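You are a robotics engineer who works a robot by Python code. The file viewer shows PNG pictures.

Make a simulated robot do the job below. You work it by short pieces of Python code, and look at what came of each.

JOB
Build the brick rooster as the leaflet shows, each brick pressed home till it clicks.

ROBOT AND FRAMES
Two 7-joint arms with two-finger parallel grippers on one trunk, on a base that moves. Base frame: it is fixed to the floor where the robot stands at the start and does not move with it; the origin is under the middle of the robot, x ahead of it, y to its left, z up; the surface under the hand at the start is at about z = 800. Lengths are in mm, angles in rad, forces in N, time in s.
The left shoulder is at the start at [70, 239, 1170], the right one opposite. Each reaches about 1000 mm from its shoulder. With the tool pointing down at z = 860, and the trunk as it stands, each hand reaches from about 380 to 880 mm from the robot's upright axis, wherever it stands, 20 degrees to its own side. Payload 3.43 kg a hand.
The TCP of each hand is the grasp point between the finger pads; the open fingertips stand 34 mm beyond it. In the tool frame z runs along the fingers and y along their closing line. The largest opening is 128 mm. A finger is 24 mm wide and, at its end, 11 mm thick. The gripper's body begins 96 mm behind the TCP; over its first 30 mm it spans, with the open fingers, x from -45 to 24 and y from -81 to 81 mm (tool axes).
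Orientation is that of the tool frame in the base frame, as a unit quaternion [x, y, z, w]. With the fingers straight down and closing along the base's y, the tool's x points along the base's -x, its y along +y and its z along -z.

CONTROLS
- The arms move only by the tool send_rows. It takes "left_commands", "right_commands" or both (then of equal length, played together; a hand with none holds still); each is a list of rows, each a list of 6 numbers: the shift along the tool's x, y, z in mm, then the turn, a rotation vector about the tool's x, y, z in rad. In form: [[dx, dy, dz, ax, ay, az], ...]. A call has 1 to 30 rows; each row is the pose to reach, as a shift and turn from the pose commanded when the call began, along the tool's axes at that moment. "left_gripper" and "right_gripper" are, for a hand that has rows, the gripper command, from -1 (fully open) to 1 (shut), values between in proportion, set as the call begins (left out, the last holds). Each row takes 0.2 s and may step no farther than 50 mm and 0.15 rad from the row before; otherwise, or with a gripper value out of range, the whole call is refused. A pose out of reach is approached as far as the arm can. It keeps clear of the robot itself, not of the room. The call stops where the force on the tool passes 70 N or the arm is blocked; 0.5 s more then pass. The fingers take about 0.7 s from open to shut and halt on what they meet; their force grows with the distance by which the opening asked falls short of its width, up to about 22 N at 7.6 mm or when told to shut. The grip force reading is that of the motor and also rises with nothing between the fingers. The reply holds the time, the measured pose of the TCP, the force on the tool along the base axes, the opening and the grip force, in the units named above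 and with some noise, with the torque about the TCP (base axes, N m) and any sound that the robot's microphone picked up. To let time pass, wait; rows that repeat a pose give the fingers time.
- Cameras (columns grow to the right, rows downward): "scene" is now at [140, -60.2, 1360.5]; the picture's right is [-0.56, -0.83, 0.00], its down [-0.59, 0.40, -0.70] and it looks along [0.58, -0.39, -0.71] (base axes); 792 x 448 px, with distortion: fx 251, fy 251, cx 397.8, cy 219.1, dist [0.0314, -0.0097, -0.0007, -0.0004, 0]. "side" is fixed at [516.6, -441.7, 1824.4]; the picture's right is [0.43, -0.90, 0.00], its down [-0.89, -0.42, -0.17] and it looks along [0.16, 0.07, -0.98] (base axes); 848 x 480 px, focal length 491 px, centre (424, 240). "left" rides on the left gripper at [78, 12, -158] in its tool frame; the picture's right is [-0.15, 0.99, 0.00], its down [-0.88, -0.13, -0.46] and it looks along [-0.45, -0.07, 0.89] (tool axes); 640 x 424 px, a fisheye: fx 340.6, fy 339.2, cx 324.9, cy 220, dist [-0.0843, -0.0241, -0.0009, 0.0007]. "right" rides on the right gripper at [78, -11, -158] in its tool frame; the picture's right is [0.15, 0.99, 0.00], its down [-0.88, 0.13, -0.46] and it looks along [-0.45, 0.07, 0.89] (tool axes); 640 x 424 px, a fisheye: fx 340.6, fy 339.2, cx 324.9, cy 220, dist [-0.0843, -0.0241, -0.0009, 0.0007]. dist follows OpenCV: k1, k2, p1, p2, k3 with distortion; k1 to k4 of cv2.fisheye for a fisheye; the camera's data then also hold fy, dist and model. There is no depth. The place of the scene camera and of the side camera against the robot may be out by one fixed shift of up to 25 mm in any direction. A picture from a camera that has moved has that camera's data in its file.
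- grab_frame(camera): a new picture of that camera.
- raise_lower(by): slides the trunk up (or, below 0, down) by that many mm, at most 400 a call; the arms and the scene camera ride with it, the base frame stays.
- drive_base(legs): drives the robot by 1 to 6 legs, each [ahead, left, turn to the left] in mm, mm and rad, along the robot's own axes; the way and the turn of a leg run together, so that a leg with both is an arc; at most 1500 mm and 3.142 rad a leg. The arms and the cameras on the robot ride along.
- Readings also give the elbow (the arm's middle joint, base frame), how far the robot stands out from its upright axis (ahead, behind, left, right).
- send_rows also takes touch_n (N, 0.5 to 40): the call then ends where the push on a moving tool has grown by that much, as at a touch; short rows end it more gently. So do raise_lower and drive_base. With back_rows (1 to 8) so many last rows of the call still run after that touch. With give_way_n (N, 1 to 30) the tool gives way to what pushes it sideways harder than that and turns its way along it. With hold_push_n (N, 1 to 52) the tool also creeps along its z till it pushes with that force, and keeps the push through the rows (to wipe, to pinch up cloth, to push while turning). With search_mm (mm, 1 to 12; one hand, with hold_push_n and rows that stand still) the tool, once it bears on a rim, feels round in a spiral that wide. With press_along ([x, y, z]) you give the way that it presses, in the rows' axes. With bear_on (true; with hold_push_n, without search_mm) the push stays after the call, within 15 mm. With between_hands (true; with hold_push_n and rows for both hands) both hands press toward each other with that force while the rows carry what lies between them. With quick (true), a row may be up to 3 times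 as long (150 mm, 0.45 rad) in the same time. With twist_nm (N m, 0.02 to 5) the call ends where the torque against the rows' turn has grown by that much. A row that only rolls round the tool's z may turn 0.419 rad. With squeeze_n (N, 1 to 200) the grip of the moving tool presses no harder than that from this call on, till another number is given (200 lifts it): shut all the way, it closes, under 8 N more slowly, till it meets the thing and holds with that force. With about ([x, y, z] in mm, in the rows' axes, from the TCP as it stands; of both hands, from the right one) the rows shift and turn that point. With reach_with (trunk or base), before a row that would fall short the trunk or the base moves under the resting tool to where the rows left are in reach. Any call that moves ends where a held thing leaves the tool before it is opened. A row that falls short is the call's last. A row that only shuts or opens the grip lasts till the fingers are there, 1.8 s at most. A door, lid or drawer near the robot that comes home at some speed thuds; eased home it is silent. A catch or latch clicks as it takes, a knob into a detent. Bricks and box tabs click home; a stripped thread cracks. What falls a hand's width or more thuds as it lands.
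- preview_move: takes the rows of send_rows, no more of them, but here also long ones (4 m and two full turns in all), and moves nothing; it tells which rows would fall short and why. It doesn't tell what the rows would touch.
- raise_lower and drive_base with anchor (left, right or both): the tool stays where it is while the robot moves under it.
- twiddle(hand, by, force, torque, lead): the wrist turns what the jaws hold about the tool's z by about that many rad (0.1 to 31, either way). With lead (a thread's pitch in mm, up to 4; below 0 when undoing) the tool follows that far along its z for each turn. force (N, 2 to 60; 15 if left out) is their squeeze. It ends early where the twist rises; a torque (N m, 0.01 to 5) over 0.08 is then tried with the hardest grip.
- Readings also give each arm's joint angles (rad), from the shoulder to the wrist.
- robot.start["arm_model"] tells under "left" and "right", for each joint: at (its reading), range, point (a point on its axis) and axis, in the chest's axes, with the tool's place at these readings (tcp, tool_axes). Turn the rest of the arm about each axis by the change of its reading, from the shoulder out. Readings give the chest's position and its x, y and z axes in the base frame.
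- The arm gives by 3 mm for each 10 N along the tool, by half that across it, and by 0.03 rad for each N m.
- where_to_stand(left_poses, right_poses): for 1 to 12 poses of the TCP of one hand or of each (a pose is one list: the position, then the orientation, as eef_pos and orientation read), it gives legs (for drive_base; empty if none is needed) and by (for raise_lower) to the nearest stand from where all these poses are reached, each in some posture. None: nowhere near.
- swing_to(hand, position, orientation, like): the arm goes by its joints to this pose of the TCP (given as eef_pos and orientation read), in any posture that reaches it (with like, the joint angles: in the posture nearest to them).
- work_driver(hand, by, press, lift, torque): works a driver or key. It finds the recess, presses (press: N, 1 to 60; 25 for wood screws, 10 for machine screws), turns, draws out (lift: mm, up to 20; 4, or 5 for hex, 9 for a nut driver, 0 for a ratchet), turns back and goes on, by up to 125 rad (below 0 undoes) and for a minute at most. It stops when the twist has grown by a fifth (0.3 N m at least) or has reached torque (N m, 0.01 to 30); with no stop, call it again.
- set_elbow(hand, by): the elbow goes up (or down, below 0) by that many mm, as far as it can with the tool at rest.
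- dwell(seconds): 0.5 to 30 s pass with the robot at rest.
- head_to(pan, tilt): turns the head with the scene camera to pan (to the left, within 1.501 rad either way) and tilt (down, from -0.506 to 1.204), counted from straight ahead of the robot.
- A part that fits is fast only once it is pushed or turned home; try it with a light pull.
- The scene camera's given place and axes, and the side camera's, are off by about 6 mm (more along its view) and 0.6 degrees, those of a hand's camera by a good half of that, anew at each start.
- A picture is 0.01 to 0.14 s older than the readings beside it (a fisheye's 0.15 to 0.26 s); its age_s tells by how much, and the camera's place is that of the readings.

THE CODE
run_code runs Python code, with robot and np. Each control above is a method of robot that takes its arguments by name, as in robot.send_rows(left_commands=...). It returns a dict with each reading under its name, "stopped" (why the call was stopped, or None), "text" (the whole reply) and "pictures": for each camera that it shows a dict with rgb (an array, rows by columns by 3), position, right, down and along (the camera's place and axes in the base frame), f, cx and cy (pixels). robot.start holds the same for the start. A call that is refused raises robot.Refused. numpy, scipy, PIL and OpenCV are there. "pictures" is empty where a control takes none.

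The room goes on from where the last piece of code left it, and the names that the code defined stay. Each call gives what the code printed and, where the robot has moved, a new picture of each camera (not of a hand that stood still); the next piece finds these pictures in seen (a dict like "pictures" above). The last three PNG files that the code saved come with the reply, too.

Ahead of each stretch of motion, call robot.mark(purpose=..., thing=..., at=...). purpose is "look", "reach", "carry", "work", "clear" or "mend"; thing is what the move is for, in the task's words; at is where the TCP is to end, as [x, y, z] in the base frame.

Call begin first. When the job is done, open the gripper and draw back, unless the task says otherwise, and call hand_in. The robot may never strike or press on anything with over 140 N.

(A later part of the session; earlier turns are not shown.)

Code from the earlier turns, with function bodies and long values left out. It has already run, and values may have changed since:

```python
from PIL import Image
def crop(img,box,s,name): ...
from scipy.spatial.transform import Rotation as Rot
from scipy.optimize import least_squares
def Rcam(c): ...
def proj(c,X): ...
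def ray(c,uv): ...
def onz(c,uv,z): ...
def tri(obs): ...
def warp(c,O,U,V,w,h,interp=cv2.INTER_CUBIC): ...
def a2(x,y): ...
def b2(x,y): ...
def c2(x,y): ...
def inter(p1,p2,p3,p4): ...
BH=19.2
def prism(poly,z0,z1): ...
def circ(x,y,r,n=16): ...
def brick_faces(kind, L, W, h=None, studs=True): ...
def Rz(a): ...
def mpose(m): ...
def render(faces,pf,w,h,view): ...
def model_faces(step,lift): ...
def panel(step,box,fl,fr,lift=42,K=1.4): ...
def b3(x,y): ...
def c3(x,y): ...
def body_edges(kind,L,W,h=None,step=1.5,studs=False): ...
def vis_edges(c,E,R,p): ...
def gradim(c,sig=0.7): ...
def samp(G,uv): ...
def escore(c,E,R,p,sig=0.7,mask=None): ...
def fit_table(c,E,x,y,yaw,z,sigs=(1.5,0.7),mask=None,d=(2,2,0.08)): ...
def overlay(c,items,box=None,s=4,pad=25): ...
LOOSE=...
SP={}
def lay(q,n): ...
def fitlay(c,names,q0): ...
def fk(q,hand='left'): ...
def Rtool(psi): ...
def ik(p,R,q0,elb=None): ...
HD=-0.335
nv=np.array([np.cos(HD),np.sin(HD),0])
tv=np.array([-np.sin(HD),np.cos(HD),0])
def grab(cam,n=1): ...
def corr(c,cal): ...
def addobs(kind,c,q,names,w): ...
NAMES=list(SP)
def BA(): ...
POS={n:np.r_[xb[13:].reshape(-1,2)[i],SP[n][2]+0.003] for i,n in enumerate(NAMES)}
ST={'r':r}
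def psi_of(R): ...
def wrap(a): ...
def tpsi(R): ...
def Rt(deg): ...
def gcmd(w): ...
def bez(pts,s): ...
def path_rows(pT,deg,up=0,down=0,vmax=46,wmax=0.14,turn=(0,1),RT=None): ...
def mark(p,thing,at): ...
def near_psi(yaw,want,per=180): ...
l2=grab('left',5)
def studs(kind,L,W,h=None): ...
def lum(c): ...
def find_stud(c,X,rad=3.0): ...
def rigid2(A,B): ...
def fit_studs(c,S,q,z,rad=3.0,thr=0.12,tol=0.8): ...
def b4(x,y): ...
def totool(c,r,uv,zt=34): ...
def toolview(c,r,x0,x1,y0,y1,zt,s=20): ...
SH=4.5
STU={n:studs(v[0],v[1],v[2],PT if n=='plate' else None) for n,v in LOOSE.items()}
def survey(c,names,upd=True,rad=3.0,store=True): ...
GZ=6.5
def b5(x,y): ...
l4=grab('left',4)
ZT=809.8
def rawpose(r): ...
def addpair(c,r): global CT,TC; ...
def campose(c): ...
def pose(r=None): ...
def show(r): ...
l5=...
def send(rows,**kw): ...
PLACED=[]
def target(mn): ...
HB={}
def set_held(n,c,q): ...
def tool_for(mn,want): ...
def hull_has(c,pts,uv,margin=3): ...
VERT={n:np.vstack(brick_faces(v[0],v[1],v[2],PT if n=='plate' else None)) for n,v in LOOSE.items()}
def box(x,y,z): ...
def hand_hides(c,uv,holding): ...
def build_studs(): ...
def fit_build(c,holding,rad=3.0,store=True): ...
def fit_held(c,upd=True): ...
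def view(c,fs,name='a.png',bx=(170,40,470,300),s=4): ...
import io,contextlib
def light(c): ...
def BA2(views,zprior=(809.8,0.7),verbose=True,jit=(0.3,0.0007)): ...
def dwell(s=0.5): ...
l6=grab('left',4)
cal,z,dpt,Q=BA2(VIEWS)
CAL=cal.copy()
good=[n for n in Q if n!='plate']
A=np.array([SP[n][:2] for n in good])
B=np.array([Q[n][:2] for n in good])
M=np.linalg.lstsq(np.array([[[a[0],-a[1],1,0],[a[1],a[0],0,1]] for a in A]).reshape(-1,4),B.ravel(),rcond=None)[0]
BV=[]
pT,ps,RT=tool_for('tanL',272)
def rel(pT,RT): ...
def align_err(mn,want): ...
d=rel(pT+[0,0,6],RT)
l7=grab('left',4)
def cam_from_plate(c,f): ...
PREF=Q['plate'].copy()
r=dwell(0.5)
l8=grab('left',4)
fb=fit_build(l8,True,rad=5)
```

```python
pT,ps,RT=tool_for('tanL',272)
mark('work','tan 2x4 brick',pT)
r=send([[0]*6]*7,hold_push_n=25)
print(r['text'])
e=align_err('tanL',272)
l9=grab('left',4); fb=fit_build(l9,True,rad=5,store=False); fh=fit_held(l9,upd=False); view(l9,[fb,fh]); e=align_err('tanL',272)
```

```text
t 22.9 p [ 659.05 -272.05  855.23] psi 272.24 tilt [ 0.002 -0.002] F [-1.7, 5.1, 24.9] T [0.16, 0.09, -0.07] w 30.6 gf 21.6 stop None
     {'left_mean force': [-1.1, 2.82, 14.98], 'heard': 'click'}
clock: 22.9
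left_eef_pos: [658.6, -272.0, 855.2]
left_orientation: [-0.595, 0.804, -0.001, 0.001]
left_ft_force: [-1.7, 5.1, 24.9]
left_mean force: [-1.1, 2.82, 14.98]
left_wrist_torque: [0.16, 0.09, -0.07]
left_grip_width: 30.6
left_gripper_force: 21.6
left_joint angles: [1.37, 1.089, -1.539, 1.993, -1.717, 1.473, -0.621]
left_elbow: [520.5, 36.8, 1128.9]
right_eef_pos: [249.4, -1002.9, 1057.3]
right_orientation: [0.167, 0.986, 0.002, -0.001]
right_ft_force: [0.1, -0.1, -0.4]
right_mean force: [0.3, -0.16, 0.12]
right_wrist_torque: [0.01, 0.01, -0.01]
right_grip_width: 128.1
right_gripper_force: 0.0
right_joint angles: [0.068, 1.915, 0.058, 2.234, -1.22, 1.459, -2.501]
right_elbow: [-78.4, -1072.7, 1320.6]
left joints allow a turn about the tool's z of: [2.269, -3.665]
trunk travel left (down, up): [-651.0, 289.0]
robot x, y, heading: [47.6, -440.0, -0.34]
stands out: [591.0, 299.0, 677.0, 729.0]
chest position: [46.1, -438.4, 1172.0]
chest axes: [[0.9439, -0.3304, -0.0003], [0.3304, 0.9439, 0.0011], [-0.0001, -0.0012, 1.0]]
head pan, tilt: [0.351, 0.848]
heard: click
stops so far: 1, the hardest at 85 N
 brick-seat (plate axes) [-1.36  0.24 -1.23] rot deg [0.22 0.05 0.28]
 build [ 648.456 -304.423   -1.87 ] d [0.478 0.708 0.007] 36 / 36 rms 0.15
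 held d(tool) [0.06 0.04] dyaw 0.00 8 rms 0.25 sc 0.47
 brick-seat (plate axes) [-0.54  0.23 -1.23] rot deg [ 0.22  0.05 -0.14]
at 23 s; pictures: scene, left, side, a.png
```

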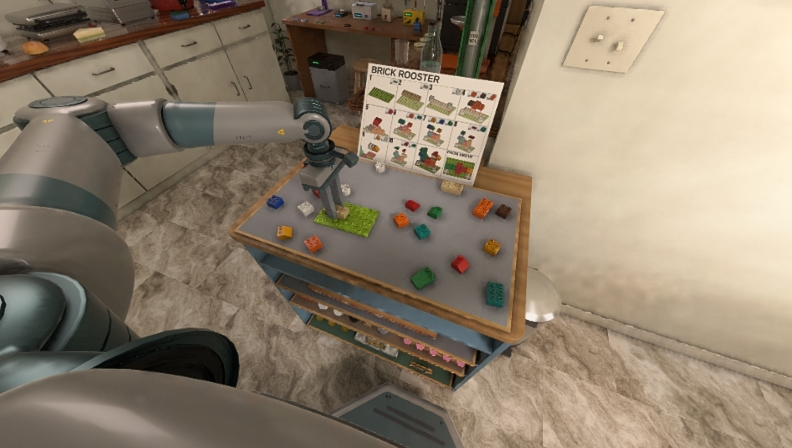

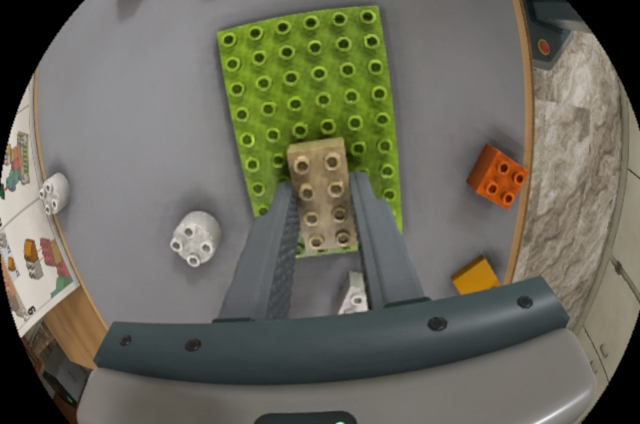

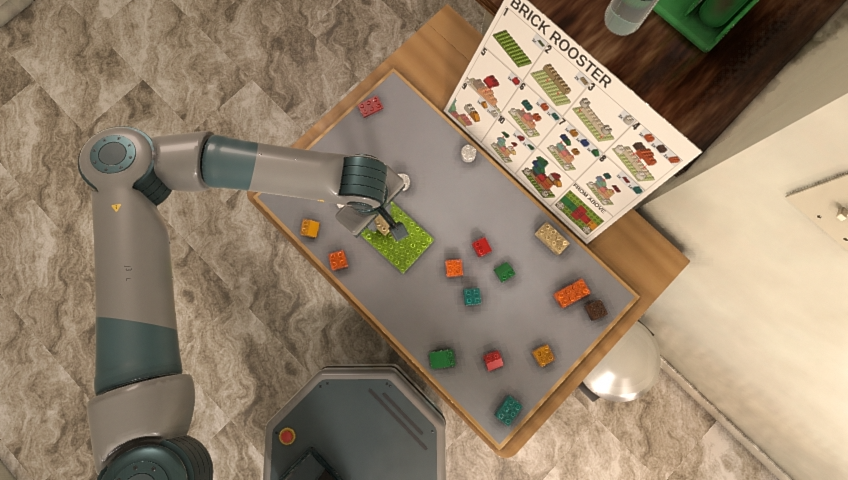

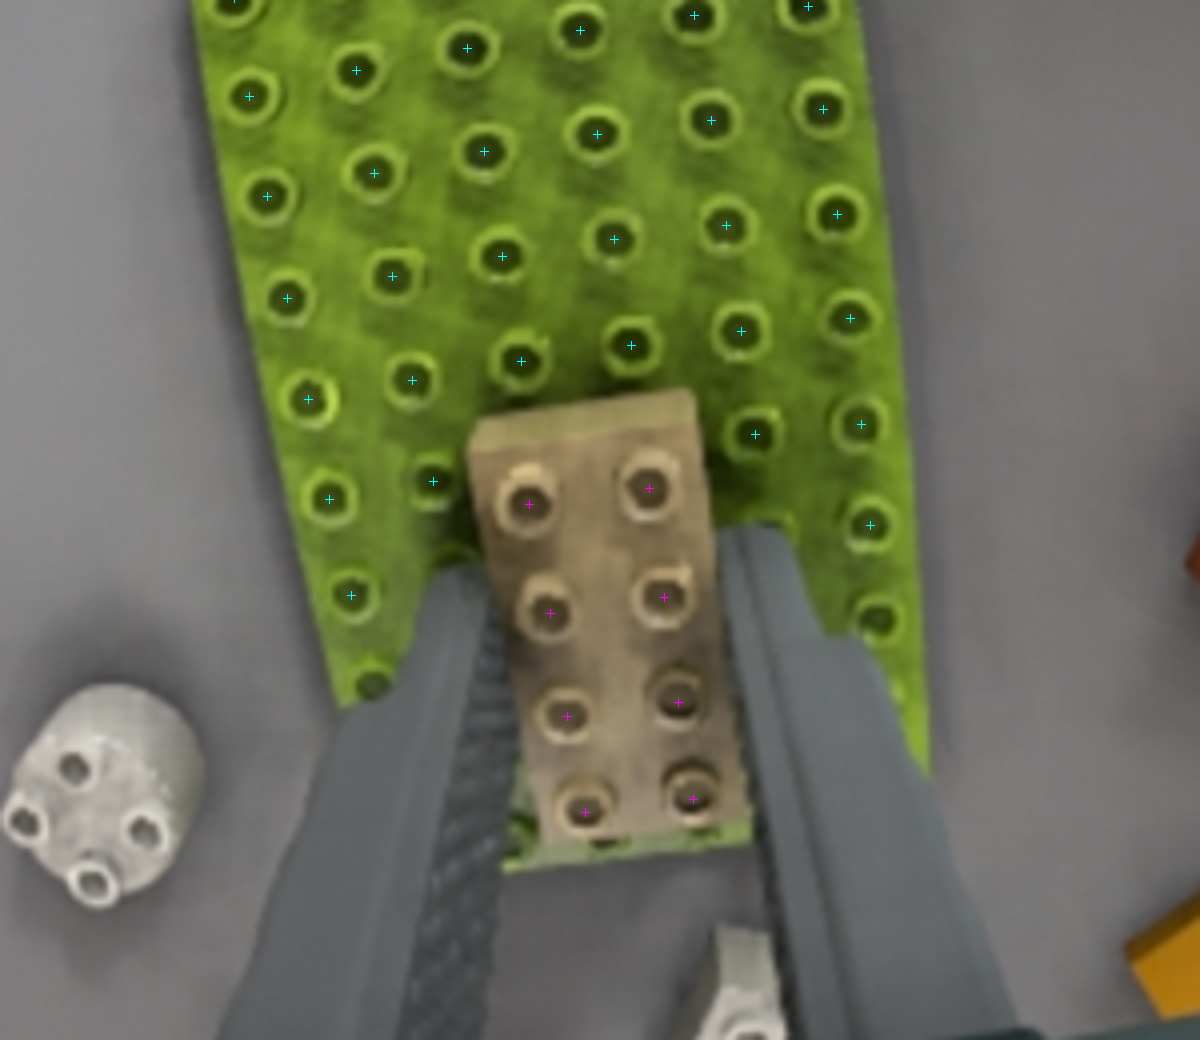

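```python
mark('clear','tan 2x4 brick',pose()[0]+[0,0,30])
r=send([[0,0,-4,0,0,0]])
```

```text
t 23.4 p [ 659.09 -272.12  855.24] psi 272.23 tilt [ 0.002 -0.001] F [-2.6, 3.3, 16.5] T [0.13, 0.06, 0.04] w 30.5 gf 22.0 stop None
at 23 s; pictures: scene, side
```

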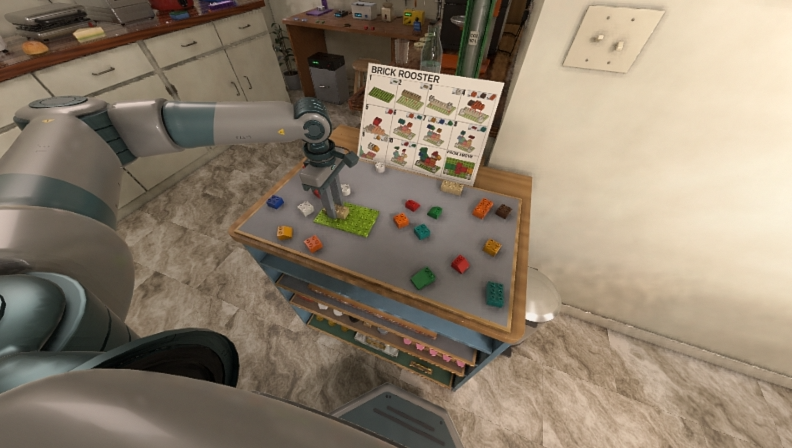

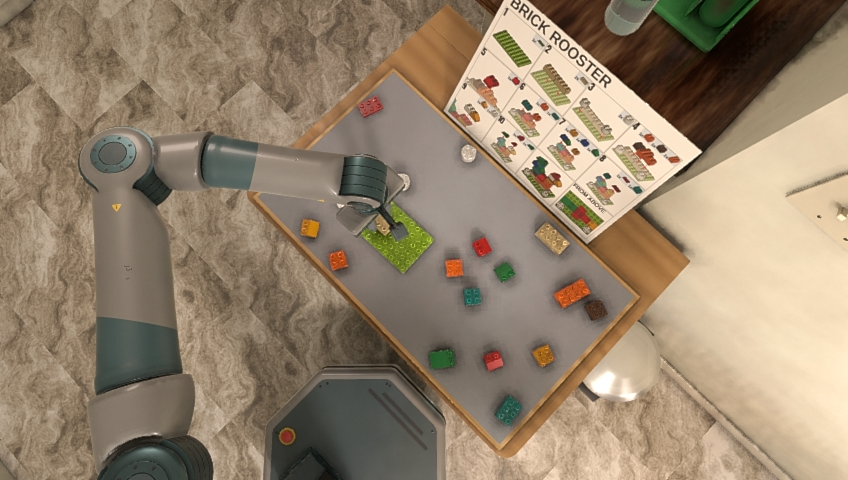

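```python
def path_rows(pT,deg,up=0,down=0,vmax=46,wmax=0.14,turn=(0,1),RT=None,hold=0):
    p0,R0=pose(); pT=np.array(pT,float); d0=tpsi(R0); s=np.linspace(0,1,800)
    ctrl=[p0]+([p0+[0,0,up]]*2 if up else [])+([pT+[0,0,down]]*2 if down else [])+[pT]
    X=bez(ctrl,s); u=np.clip((s-turn[0])/(turn[1]-turn[0]),0,1); u=0.5*u+0.5*u*u*(3-2*u)
    A=np.radians(d0+(deg-d0)*u)
    e0=Rot.from_matrix(R0@Rt(d0).T).as_rotvec(); e1=np.zeros(3) if RT is None else Rot.from_matrix(RT@Rt(deg).T).as_rotvec()
    c=np.r_[0,np.cumsum(np.maximum(np.linalg.norm(np.diff(X,axis=0),axis=1)/vmax,np.abs(np.diff(A))/wmax))]+s*1e-6
    for N in range(max(2,int(c[-1])),31-hold):
        w=np.minimum(1,np.minimum((np.arange(N)+1)*0.4,(N-np.arange(N))*0.28-0.16))
        if w.sum()>=c[-1]: break
    ss=np.interp(np.cumsum(w)/w.sum()*c[-1],c,s); rows=[]
    for k in ss:
        x=np.array([np.interp(k,s,X[:,i]) for i in range(3)]); R=Rot.from_rotvec(e0*(1-k)+e1*k).as_matrix()@Rtool(np.interp(k,s,A)+HD)
        rows.append(np.r_[R0.T@(x-p0),Rot.from_matrix(R0.T@R).as_rotvec()])
    return rows+[rows[-1]]*hold
def obstacles(skip=()):
    O=[]; used=[a for a,b in PLACED]
    for n in NAMES:
        if n in skip: continue
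        hi=VERT[n].max(0)
        if n in used: p,yaw=target(dict(PLACED)[n])
        else: p,yaw=np.r_[POS[n][:2],ZT],POS[n][2]
        O.append((n,p,yaw,hi))
    return O
def gridpts(x,y,z): return np.array([[a,b,c] for a in np.linspace(*x,5) for b in np.linspace(*y,5) for c in np.linspace(*z,5)])
def clearance(rows,w,holding,skip=()):
    p0,R0=pose(); pts=[gridpts((-12,12),(s*w/2,s*(w/2+11)),(34,0)) for s in(-1,1)]+[gridpts((-13,13),(s*w/2,s*(w/2+22)),(0,-90)) for s in(-1,1)]+[gridpts((-45,24),(-81,81),(-96,-126))]
    if holding:
        hi=VERT[HB['n']].max(0); pts.append(gridpts((-hi[0],hi[0]),(-hi[1],hi[1]),(0,hi[2]))@HB['R'].T+HB['p']); skip=tuple(skip)+(HB['n'],)
    pts=np.vstack(pts); O=obstacles(skip); rr=np.vstack([np.zeros(6),rows]); out=[]
    for a,b in zip(rr[:-1],rr[1:]):
        best=(1e9,'')
        for t in (0.33,0.66,1):
            x=a+(b-a)*t; X=pts@(R0@Rot.from_rotvec(x[3:]).as_matrix()).T+p0+R0@x[:3]
            for n,p,yaw,hi in O:
                L=(X-p)@Rz(yaw); d=np.c_[np.abs(L[:,:2])-hi[:2],L[:,2]-hi[2]]
                dd=(np.linalg.norm(np.maximum(d,0),axis=1)+np.minimum(d.max(1),0)).min()
                if dd<best[0]: best=(dd,n)
            dl=(((970+(X[:,2]-ZT)*0.5)-X@nv)*0.89).min()
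            if dl<best[0]: best=(dl,'leaflet')
        out.append(best)
    print(' clear:',' '.join('%s:%.0f'%(n,d) if d<15 else '.' for d,n in out)); return min(o[0] for o in out)
def let_go(thing,w,rise=22):
    mark('clear',thing,pose()[0]+[0,0,rise])
    F=ST['r']['left_ft_force'][2]
    if F>4: send([[0,0,-(F-2)/2.2,0,0,0]])
    send([[0,0,-1,0,0,0],[0,0,-rise*0.5,0,0,0],[0,0,-rise,0,0,0]],left_gripper=gcmd(w))
def grasp_pose(n,want,dx=0,per=None,gz=None):
    k,L,W=LOOSE[n][:3]; per=per or (90 if (L==W and k!='s') else 180)
    ps=near_psi(POS[n][2],want,per); return np.r_[POS[n][:2],ZT+34+(GZ if gz is None else gz)]+Rz(POS[n][2])@[dx,0,0],ps
def reach(n,thing,want,w,dx=0,up=35,hover=34,down=30,per=None):
    pT,ps=grasp_pose(n,want,dx,per); mark('reach',thing,pT)
    rows=path_rows(pT+[0,0,hover],ps,up=up,down=down,turn=(0.1,0.9),hold=2)
    assert clearance(rows,w,False)>1.0
    send(rows,left_gripper=gcmd(w)); c=grab('left',3); ST['c']=c
    o=survey(c,[n],rad=5); view(c,[o.get(n)]); return o
PLACED.append(('tanA','tanL'))
let_go('tan 2x4 brick',43)
o=reach('tanB','second tan 2x4 brick',270,43)
c=corr(ST['c'],CAL)
im=warp(c,np.r_[POS['tanB'][:2],ZT]+70*nv+80*tv,-tv/6,-nv/6,960,720); Image.fromarray(im).save('b.png')
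```

```text
t 24.0 p [ 659.14 -272.29  855.32] psi 272.28 tilt [ 0.002 -0.001] F [-0.2, 0.5, 1.7] T [0.13, -0.07, 0.09] w 30.5 gf 21.5 stop None
t 25.1 p [ 659.12 -271.81  877.24] psi 272.18 tilt [ 0. -0.] F [-0.6, -0.5, 0.0] T [0.01, 0.02, 0.0] w 42.6 gf 0.0 stop None
 clear: tanA:9 . . . . . . . . . . . . .
t 27.9 p [ 773.7  -614.25  883.81] psi 269.82 tilt [-0.005 -0.004] F [0.5, 0.0, -0.5] T [-0.03, 0.01, 0.0] w 42.6 gf 0.1 stop None
     {'left_mean force': [0.02, -0.06, 0.2]}
  tanB [ 774.472 -615.314   -1.916] d [-0.87 -2.73 -0.01] 8 rms 0.3 sc 0.47
at 28 s; pictures: scene, left, side, a.png, b.png
```

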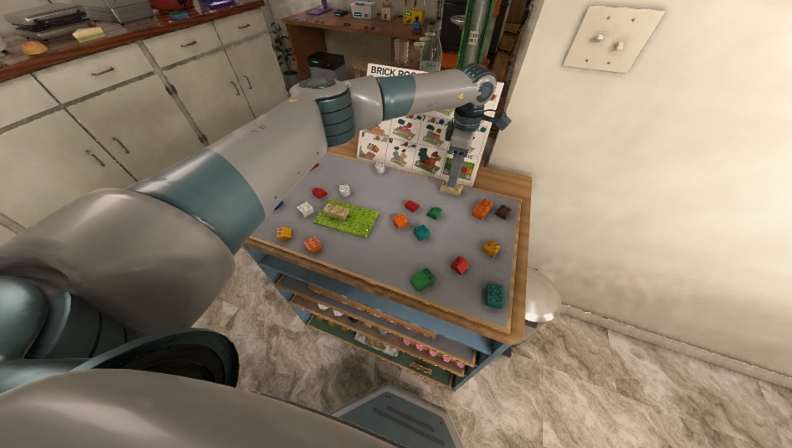

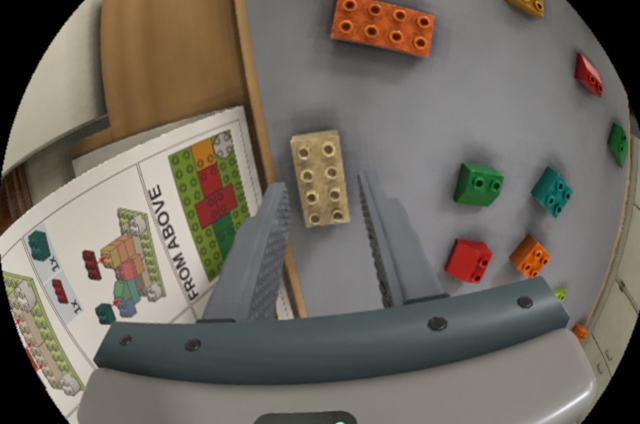

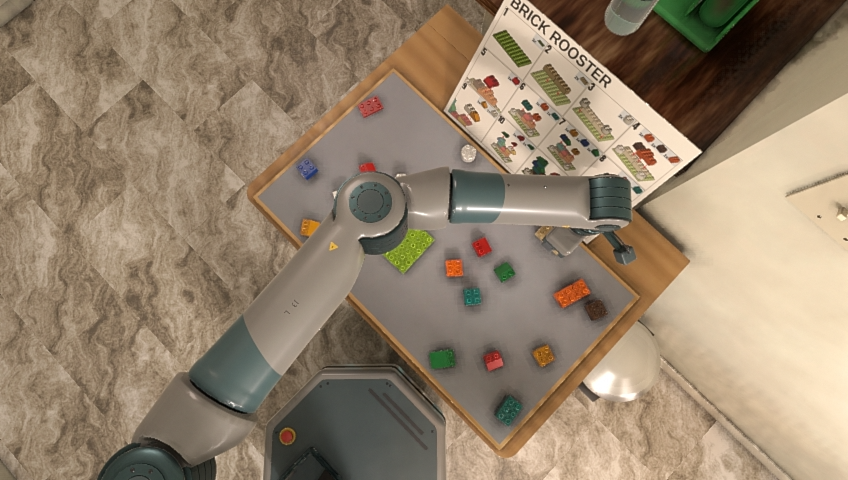

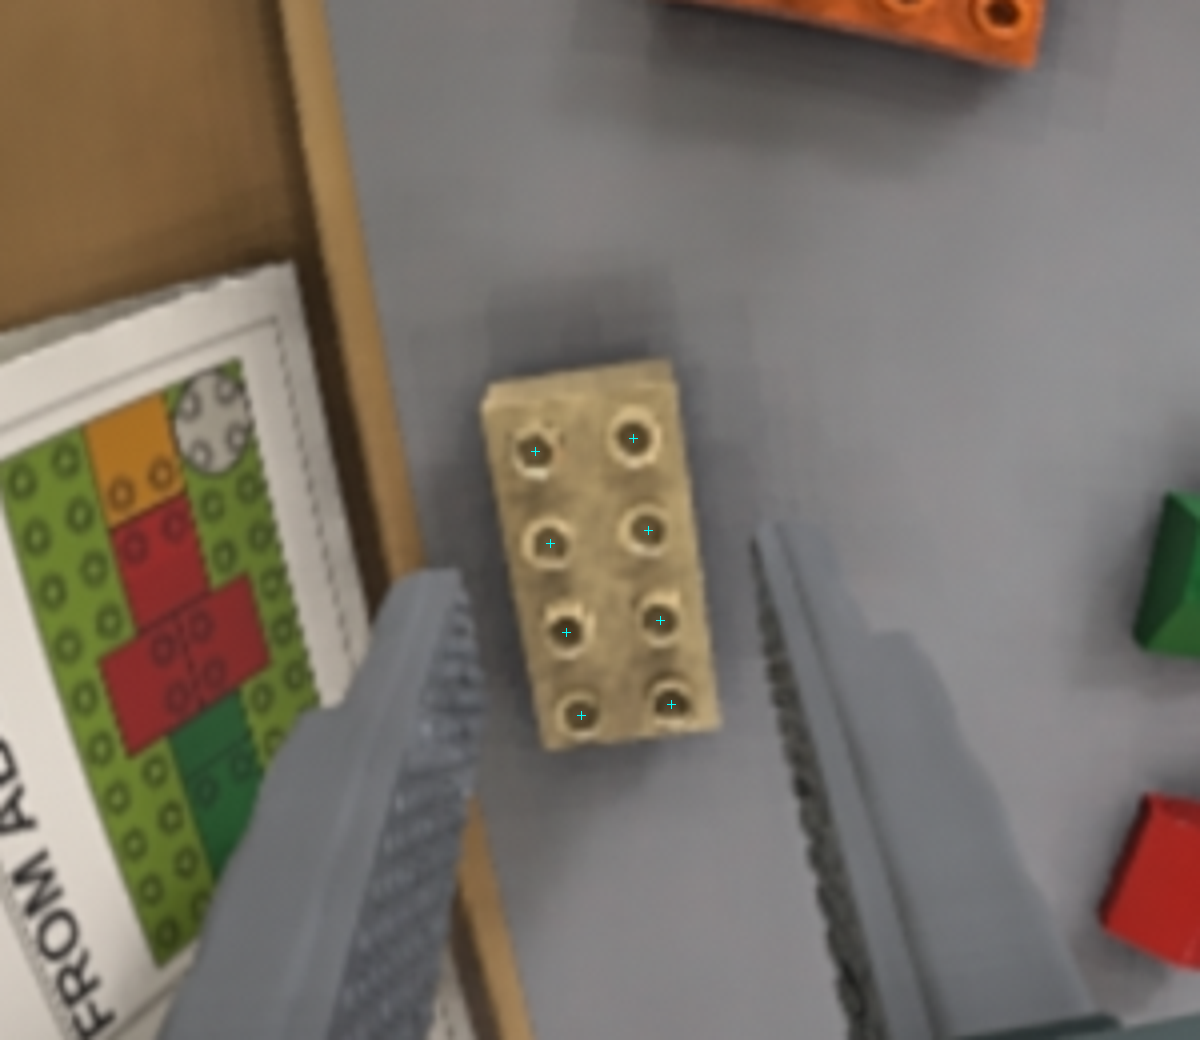

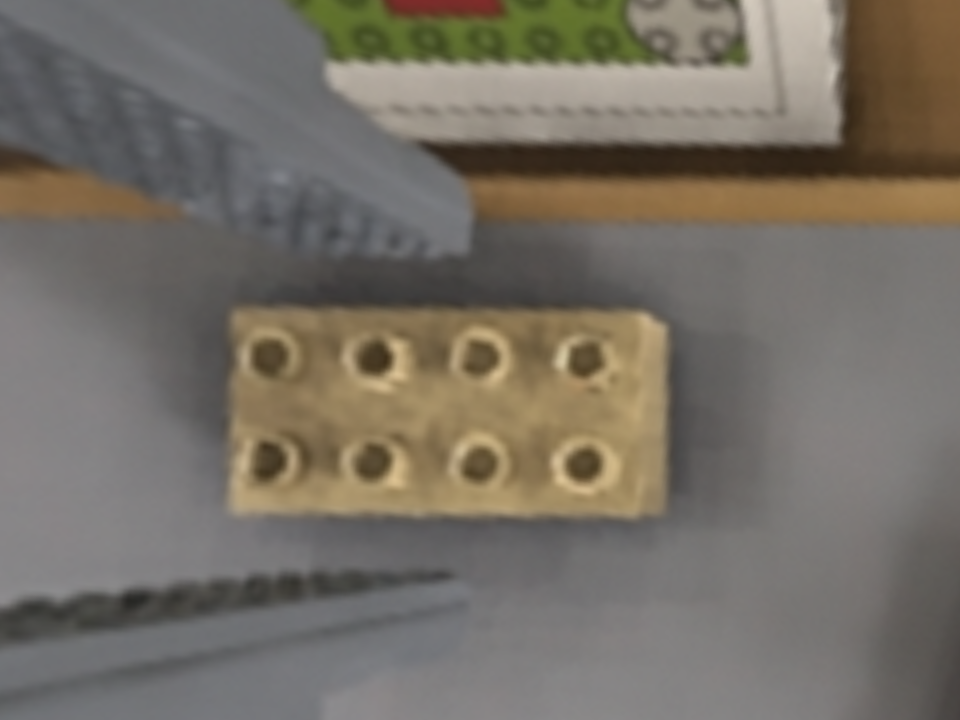

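```python
def dz_est(c,names=None,verbose=True):
    cc=corr(c,CAL); used=[a for a,b in PLACED]; num=den=0; A=[];B=[]; got={}
    for n in names or NAMES:
        if n in used or n=='plate' or n==HB.get('n'): continue
        X=STU[n]@Rz(POS[n][2]).T+np.r_[POS[n][:2],ZT]; uv=proj(cc,X)
        if np.any(np.hypot(uv[:,0]-325,uv[:,1]-220)>270) or np.any(uv[:,1]<8) or hand_hides(c,uv,False).any(): continue
        f=fit_studs(cc,STU[n],POS[n],ZT,5,tol=1.0)
        if not f or len(f['idx'])<len(X): continue
        got[n]=f; b=f['X'][:,:2]-f['X'][:,:2].mean(0); a=X[:,:2]-X[:,:2].mean(0); a=a@Rz(f['q'][2]-POS[n][2])[:2,:2].T
        num+=np.sum(a*b); den+=np.sum(a*a); A.append(POS[n][:2]); B.append(f['q'][:2])
    h=cc['position'][2]-(ZT+BH+SH); s1=num/den; out='studs: dz %.1f'%(h*(1/s1-1))
    if len(A)>2:
        A=np.array(A);B=np.array(B);a=A-A.mean(0);b=B-B.mean(0); s2=np.sum(a*b)/np.sum(a*a); out+='  layout: dz %.1f shift %s'%(h*(1/s2-1),(B-A).mean(0).round(1))
    print(' true minus reported height,',out,list(got)); return got
HB.clear()
g=dz_est(ST['c']); g=dz_est(ST['c'],['tanB'])
for cc in (l2,l4): g=dz_est(cc)
```

```text
true minus reported height, studs: dz 2.3  layout: dz 3.8 shift [ 0.8 -3. ] ['tanB', 'redB', 'orB', 'teal22', 'gs22']
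 true minus reported height, studs: dz 2.9 ['tanB']
 true minus reported height, studs: dz -0.9  layout: dz -0.1 shift [ 0.5 -0. ] ['rplate', 'redA', 'rndA', 'tanB', 'redB', 'orB', 'gs22']
 true minus reported height, studs: dz -1.1  layout: dz -0.4 shift [0.1 0.1] ['rplate', 'redA', 'rndA', 'redB', 'orB', 'gs22']
at 28 s; pictures: none, as the robot has not moved
```

```python
def path_rows(pT,deg,up=0,down=0,vmax=46,wmax=0.14,turn=(0,1),RT=None,hold=0):
    p0,R0=pose(); pT=np.array(pT,float); d0=tpsi(R0); s=np.linspace(0,1,800)
    ctrl=[p0]+([p0+[0,0,up]]*2 if up else [])+([pT+[0,0,down]]*2 if down else [])+[pT]
    X=bez(ctrl,s); u=np.clip((s-turn[0])/(turn[1]-turn[0]),0,1); u=0.5*u+0.5*u*u*(3-2*u)
    A=np.radians(d0+(deg-d0)*u)
    e0=Rot.from_matrix(R0@Rt(d0).T).as_rotvec(); e1=np.zeros(3) if RT is None else Rot.from_matrix(RT@Rt(deg).T).as_rotvec()
    c=np.r_[0,np.cumsum(np.maximum(np.linalg.norm(np.diff(X,axis=0),axis=1)/vmax,np.abs(np.diff(A))/wmax))]+s*1e-6
    tail=[0.7,0.35,0.1,0.01] if hold else [0.7,0.3]
    for N in range(len(tail)+1,31-hold):
        w=np.minimum(1,(np.arange(N)+1)*0.4); w[-len(tail):]=np.minimum(w[-len(tail):],tail)
        if w.sum()>=c[-1]: break
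    ss=np.interp(np.cumsum(w)/w.sum()*c[-1],c,s); rows=[]
    for k in ss:
        x=np.array([np.interp(k,s,X[:,i]) for i in range(3)]); R=Rot.from_rotvec(e0*(1-k)+e1*k).as_matrix()@Rtool(np.interp(k,s,A)+HD)
        rows.append(np.r_[R0.T@(x-p0),Rot.from_matrix(R0.T@R).as_rotvec()])
    return rows+[rows[-1]]*hold
def grip(n,thing,want,dx=0,off=(0,0,0),per=None,gz=None,guard=True):
    pT,ps=grasp_pose(n,want,dx,per,gz); pT=pT+off; mark('reach',thing,pT)
    r=send(path_rows(pT,ps,down=22,vmax=15),**(dict(touch_n=6) if guard else {}))
    assert not r['stopped'] and abs(pose()[0][2]-pT[2])<3 and abs(r['left_ft_force'][2])<4,'met something'
    r=send([[0]*6],left_gripper=1.0); c=grab('left',3); ST['c']=c
    o=survey(c,[n],rad=5,store=False); assert n in o
    set_held(n,c,POS[n]); view(c,[o[n]],'b.png')
def carry(mn,thing,want,off=(0,0,13),up=50,down=40):
    pT,ps,RT=tool_for(mn,want); mark('carry',thing,pT)
    rows=path_rows(pT+Rz(POS['plate'][2])@off,ps,up=up,down=down,turn=(0.15,0.88),RT=RT,hold=2)
    assert clearance(rows[2:],32,True)>1.0
    send(rows); look_seat(mn,want,rad=6)
def look_seat(mn,want,rad=4,upd=True):
    c=grab('left',3); ST['c']=c
    with contextlib.redirect_stdout(io.StringIO()): fit_build(c,True,rad=rad,store=False)
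    fb=fit_build(c,True); fh=fit_held(c,upd); view(c,[fb,fh]); ST['fb']=fb
    # height check from the spread of the studs
    cc=corr(c,CAL); best=[]
    for dz in np.arange(-5,5.1,0.5):
        d=ray(cc,fb['uv']); B=cc['position']+d*((fb['X'][:,2]-dz-cc['position'][2])/d[:,2])[:,None]; q,res=rigid2(fb['S'][:,:2],B[:,:2]); best.append((np.sqrt(np.mean(res**2)),dz))
    print(' hand higher than reported by',min(best)[1],'rms %.2f'%min(best)[0])
    return align_err(mn,want)
POS['tanB'][:2]+=1.2*tv[:2]
grip('tanB','second tan 2x4 brick',270,off=-1.5*nv)
carry('tanR','second tan 2x4 brick',272,off=(5,0,13),up=50,down=55)
```

```text
t 29.8 p [ 775.01 -613.86  852.28] psi 269.51 tilt [ 0.005 -0.001] F [-0.4, -0.2, -0.1] T [0.04, -0.02, 0.02] w 42.6 gf 0.0 stop None
t 30.3 p [ 774.65 -613.63  852.05] psi 269.50 tilt [0.005 0.   ] F [-0.7, 0.1, 0.7] T [0.01, -0.03, 0.05] w 30.6 gf 21.4 stop None
     {'left_mean force': [0.05, -0.39, 0.0]}
  tanB [ 774.091 -613.387   -1.914] d [-0.78  0.79  0.  ] 8 rms 0.22 sc 0.5
 held tanB [ 0.04  0.8  42.25] yaw in hand -0.02
 clear: . . . . . . tanA:11 tanA:5 tanA:5 tanA:5 tanA:5 tanA:5
t 33.2 p [ 639.15 -339.9   871.44] psi 271.73 tilt [ 0.    -0.001] F [-0.5, 0.3, 0.2] T [0.0, 0.0, -0.03] w 30.6 gf 22.4 stop None
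     {'left_mean force': [0.08, 0.13, -0.09]}
 build [ 648.271 -306.374   -1.87 ] d [-0.015 -0.006 -0.   ] 18 / 18 rms 0.25
 held d(tool) [ 0.14 -0.21] dyaw 0.01 8 rms 0.18 sc 0.45
 hand higher than reported by 0.0 rms 0.17
 brick-seat (plate axes) [ 2.94  0.58 12.99] rot deg [-0.23 -0.17 -0.29]
at 33 s; pictures: scene, left, side, b.png, a.png
```

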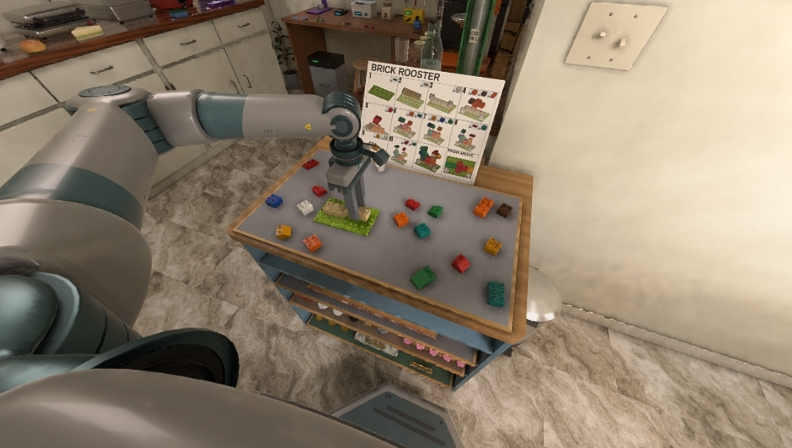

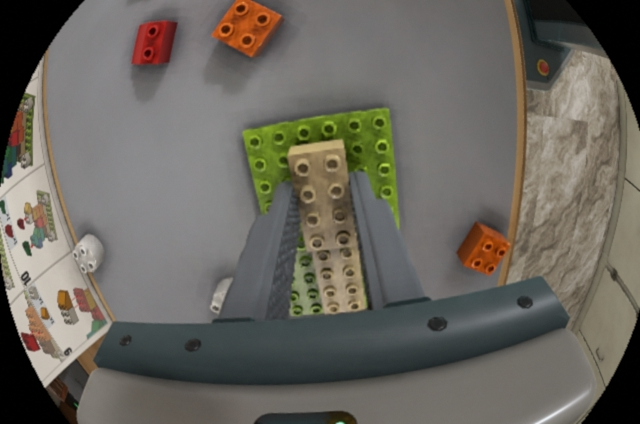

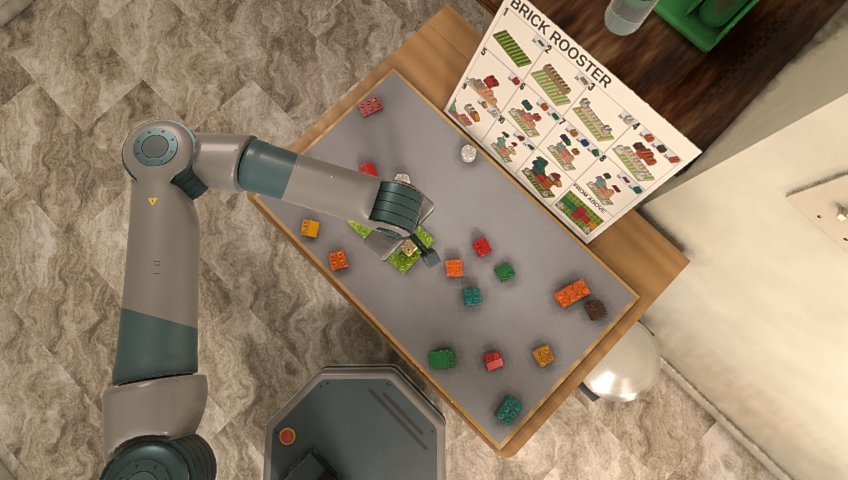

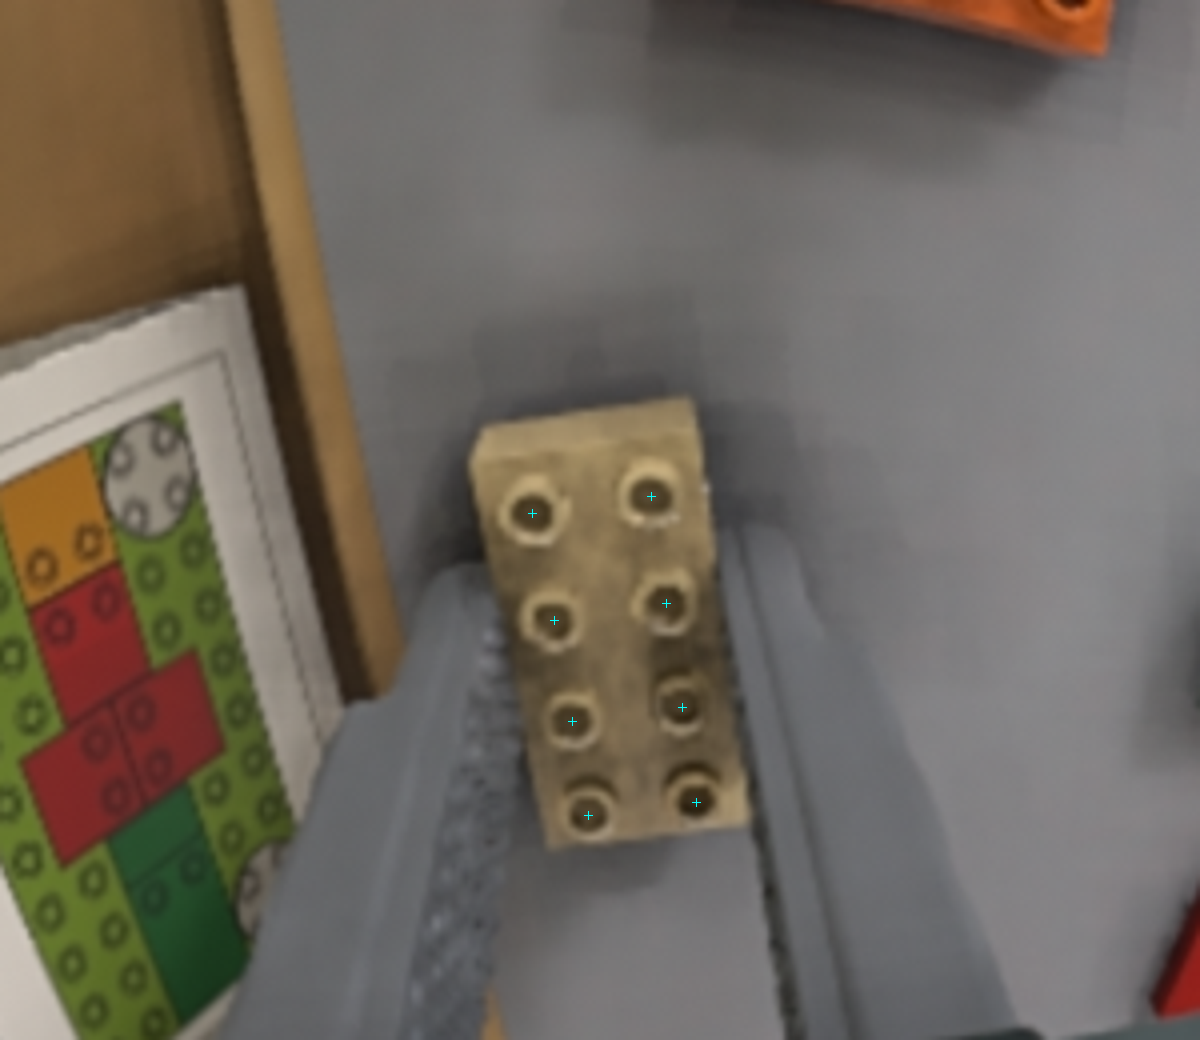

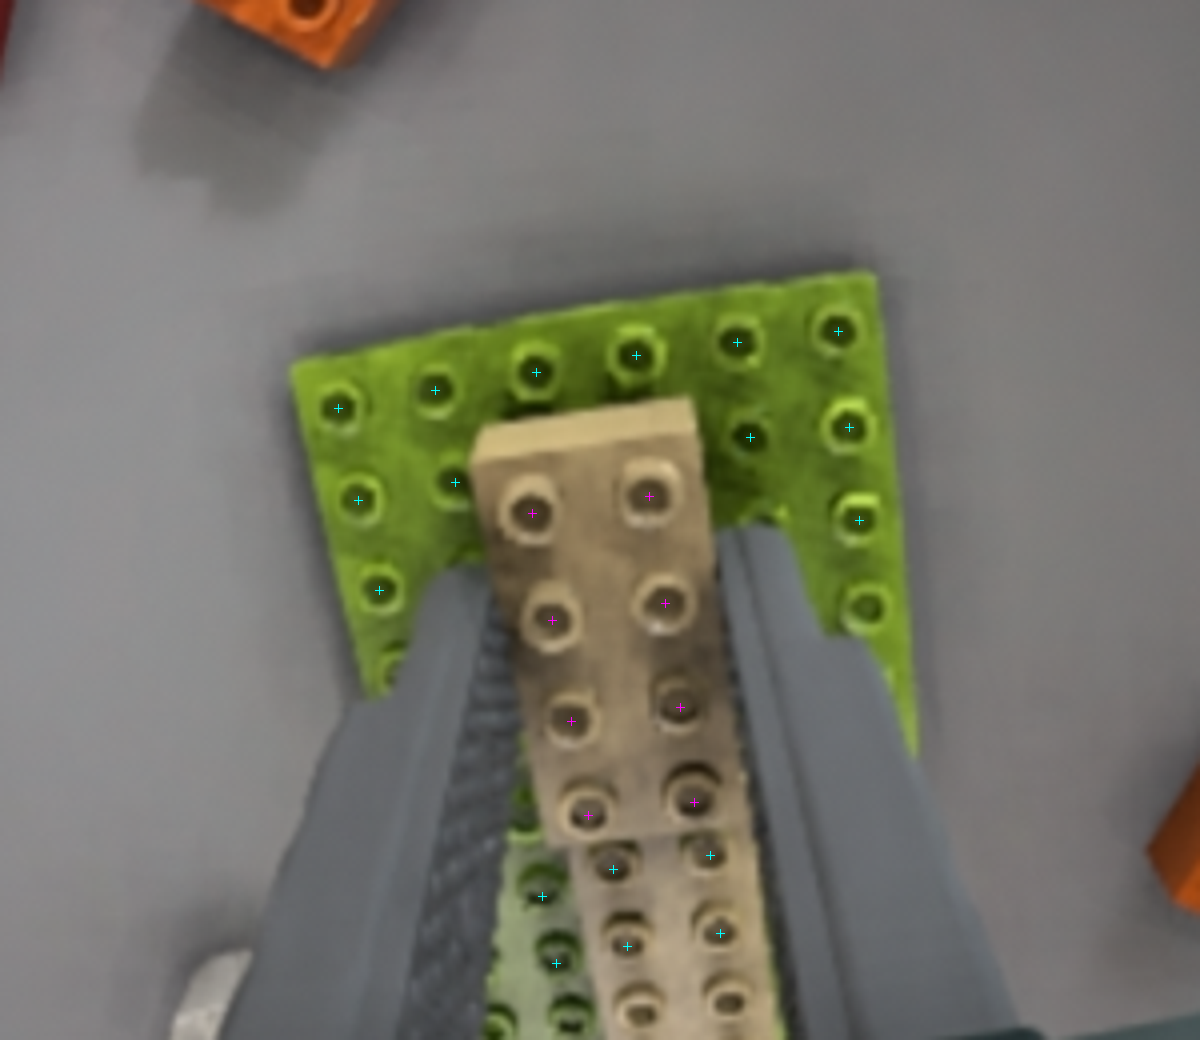

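```python
def fine(mn,thing,want,h=6.5,bias=(0,0)):
    pT,ps,RT=tool_for(mn,want); mark('carry',thing,pT)
    d=rel(pT+Rz(POS['plate'][2])@[bias[0],bias[1],h],RT)
    send([d*[.7,.7,.55,.7,.7,.7],d*0.97,d,d,d])
    return look_seat(mn,want)
def press(mn,thing,want,F=25,n=7,bias=(0,0)):
    pT,ps,RT=tool_for(mn,want); mark('work',thing,pT)
    d=rel(pT+Rz(POS['plate'][2])@[bias[0],bias[1],0],RT); p,R=pose()
    lat=pT+Rz(POS['plate'][2])@[bias[0],bias[1],0]-p; lat[2]=0; row=np.r_[(R.T@lat)[:2],0,0,0,0]
    if np.linalg.norm(row)<0.3: row*=0
    r=send([row]*n,hold_push_n=F)
    e=look_seat(mn,want,upd=False)
    return 'click' in str(r.get('heard')),e[0][2]
def seat(mn,thing,want,F=25,bias=(0,0),tol=0.9):
    e,e2=fine(mn,thing,want,bias=bias)
    assert np.hypot(*(e[:2]-bias))<tol and abs(e2[2])<0.015 and e[2]>3.5,'not aligned'
    ok,dz=press(mn,thing,want,F,bias=bias); print('CLICK' if ok else 'NO CLICK','dz %.1f'%dz); return ok
ok=seat('tanR','second tan 2x4 brick',272,bias=(0.1,0))
```

```text
t 34.3 p [ 639.48 -335.24  865.14] psi 272.25 tilt [0.009 0.   ] F [-1.4, 0.0, 0.3] T [-0.01, -0.03, 0.03] w 30.6 gf 22.1 stop None
     {'left_mean force': [-0.02, -0.39, -0.19]}
 build [ 648.884 -304.791   -1.871] d [-0.001  0.003 -0.   ] 18 / 18 rms 0.26
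 held d(tool) [-0.03 -0.03] dyaw 0.04 8 rms 0.21 sc 0.42
 hand higher than reported by -0.5 rms 0.17
 brick-seat (plate axes) [-0.1  -0.2   6.69] rot deg [0.21 0.04 0.32]
t 36.0 p [ 639.6  -336.27  856.33] psi 272.12 tilt [0.011 0.001] F [-1.3, 4.6, 23.3] T [0.11, 0.09, 0.02] w 30.9 gf 21.6 stop None
     {'left_mean force': [-1.19, 2.84, 17.24], 'heard': 'click'}
 build [ 648.573 -306.389   -1.87 ] d [ 0.003 -0.001 -0.   ] 17 / 18 rms 0.33
 held d(tool) [-0.18 -0.1 ] dyaw -0.21 8 rms 0.21 sc 0.44
 hand higher than reported by 1.0 rms 0.12
 brick-seat (plate axes) [-0.82  0.11 -2.12] rot deg [0.33 0.12 0.14]
CLICK dz -2.1
at 36 s; pictures: scene, left, side, a.png
```

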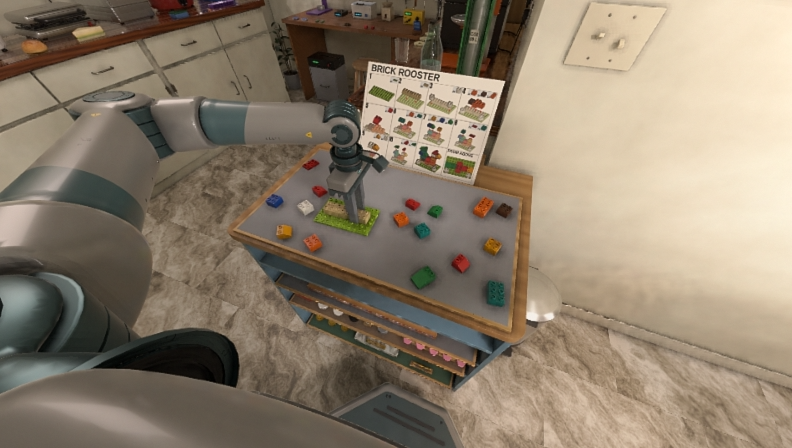

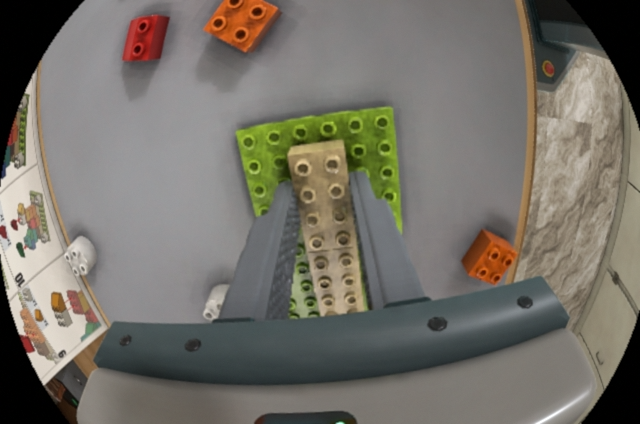

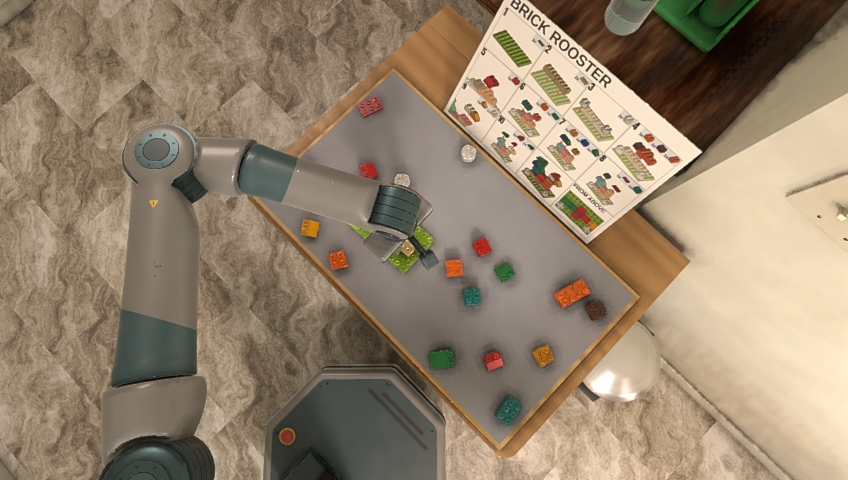

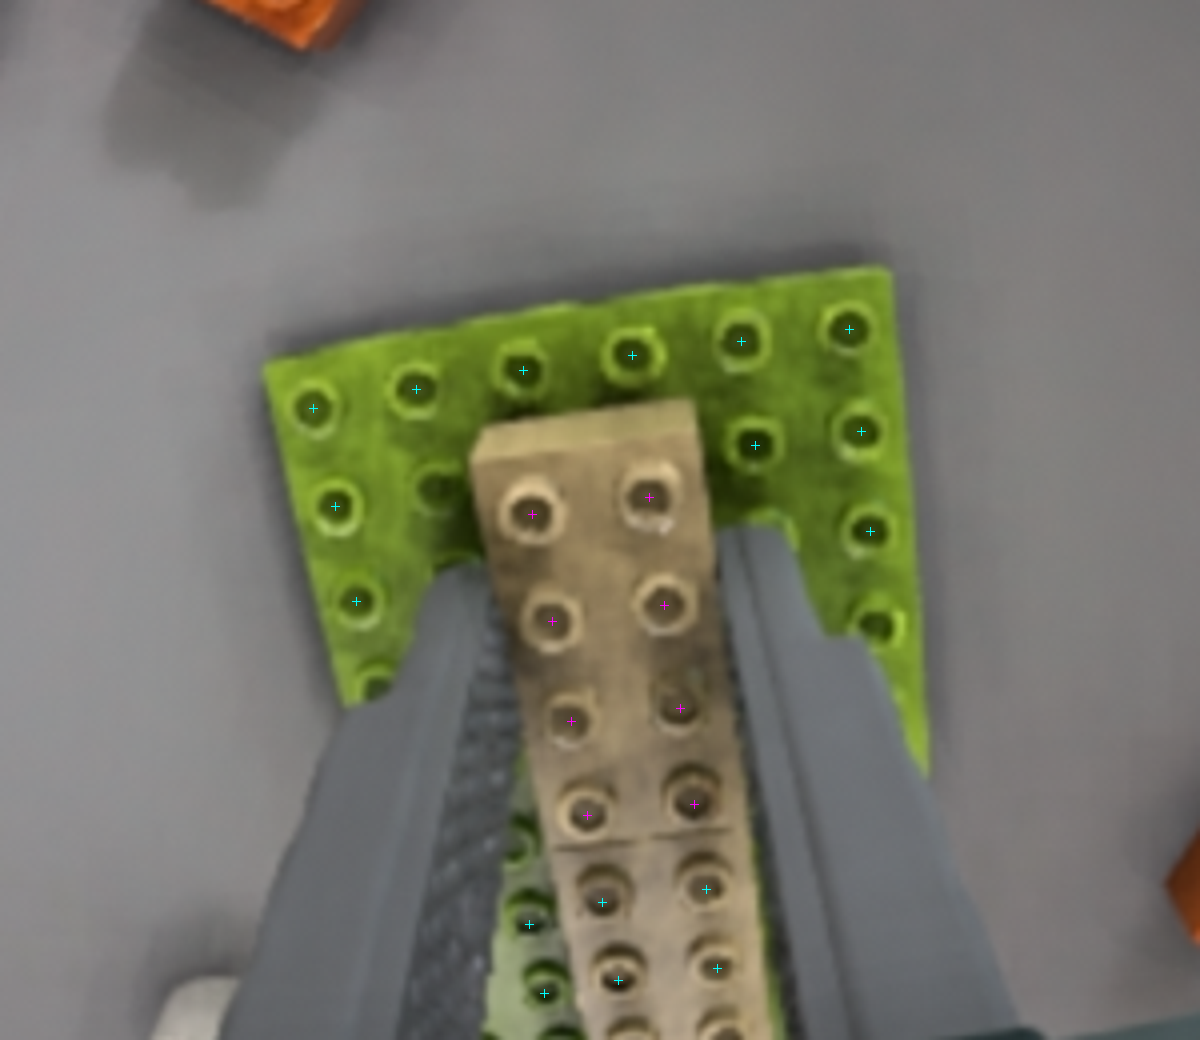

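```python
def done(mn,thing,w=46,rise=22):
    PLACED.append((HB['n'],mn)); HB.clear(); let_go(thing,w,rise)
def fetch(n,thing,want,w=46,dx=0,up=35,per=None,off=(0,0,0),gz=None,down=30):
    q0=POS[n].copy(); o=reach(n,thing,want,w,dx,up=up,per=per,down=down)
    assert n in o and len(o[n]['idx'])==len(STU[n]) and np.linalg.norm(POS[n][:2]-q0[:2])<5,'brick not where expected'
    grip(n,thing,want,dx,off,per,gz)
done('tanR','second tan 2x4 brick')
fetch('rndA','white round brick',200)
carry('rndL','white round brick',182,off=(0,-5,13),up=55,down=60)
```

```text
t 36.5 p [ 639.63 -336.34  856.29] psi 272.15 tilt [0.01  0.001] F [-1.0, 1.0, 3.4] T [0.06, -0.06, 0.02] w 30.8 gf 22.0 stop None
t 37.5 p [ 638.97 -336.49  877.85] psi 272.37 tilt [0.009 0.002] F [0.1, -0.4, 0.0] T [-0.01, 0.0, 0.04] w 45.6 gf 0.0 stop None
 clear: tanB:11 . . . . . . . . . . . . .
t 40.4 p [ 752.58 -280.56  884.91] psi 215.04 tilt [-0.005  0.001] F [-0.4, 0.2, -0.2] T [0.04, -0.02, 0.0] w 45.6 gf 0.1 stop None
     {'left_mean force': [-0.18, -0.44, -0.36]}
  rndA [ 751.985 -280.715    1.843] d [-0.18 -0.18 -0.01] 4 rms 0.04 sc 0.42
t 42.3 p [ 752.21 -280.72  849.97] psi 214.51 tilt [0.005 0.002] F [0.4, -0.8, 0.5] T [-0.05, 0.01, 0.02] w 45.6 gf 0.1 stop None
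t 42.9 p [ 751.98 -281.13  850.06] psi 214.52 tilt [0.004 0.003] F [-0.6, 0.2, -0.1] T [0.0, -0.03, -0.01] w 30.5 gf 21.9 stop None
     {'left_mean force': [-0.21, 0.07, -0.14]}
  rndA [ 751.317 -280.855    1.858] d [-0.67 -0.14  0.02] 4 rms 0.24 sc 0.36
 held rndA [ 0.74  0.38 40.25] yaw in hand 88.85
 clear: plate:12 . . . tanA:9 tanA:5 tanA:5 tanA:5 tanA:5 tanA:5
t 45.4 p [ 634.08 -234.77  869.64] psi 181.31 tilt [ 0.008 -0.004] F [0.3, 0.0, -0.2] T [0.02, -0.02, -0.02] w 30.5 gf 21.4 stop None
     {'left_mean force': [0.12, 0.27, -0.26]}
 build [ 649.442 -303.726   -1.869] d [-0.006 -0.005 -0.   ] 27 / 27 rms 0.26
 held d(tool) [-0.55 -0.02] dyaw 0.95 4 rms 0.15 sc 0.31
 hand higher than reported by 1.0 rms 0.10
 brick-seat (plate axes) [ 2.27 -2.75 13.18] rot deg [ 0.26 -0.15  1.28]
at 45 s; pictures: scene, left, side, b.png, a.png
```

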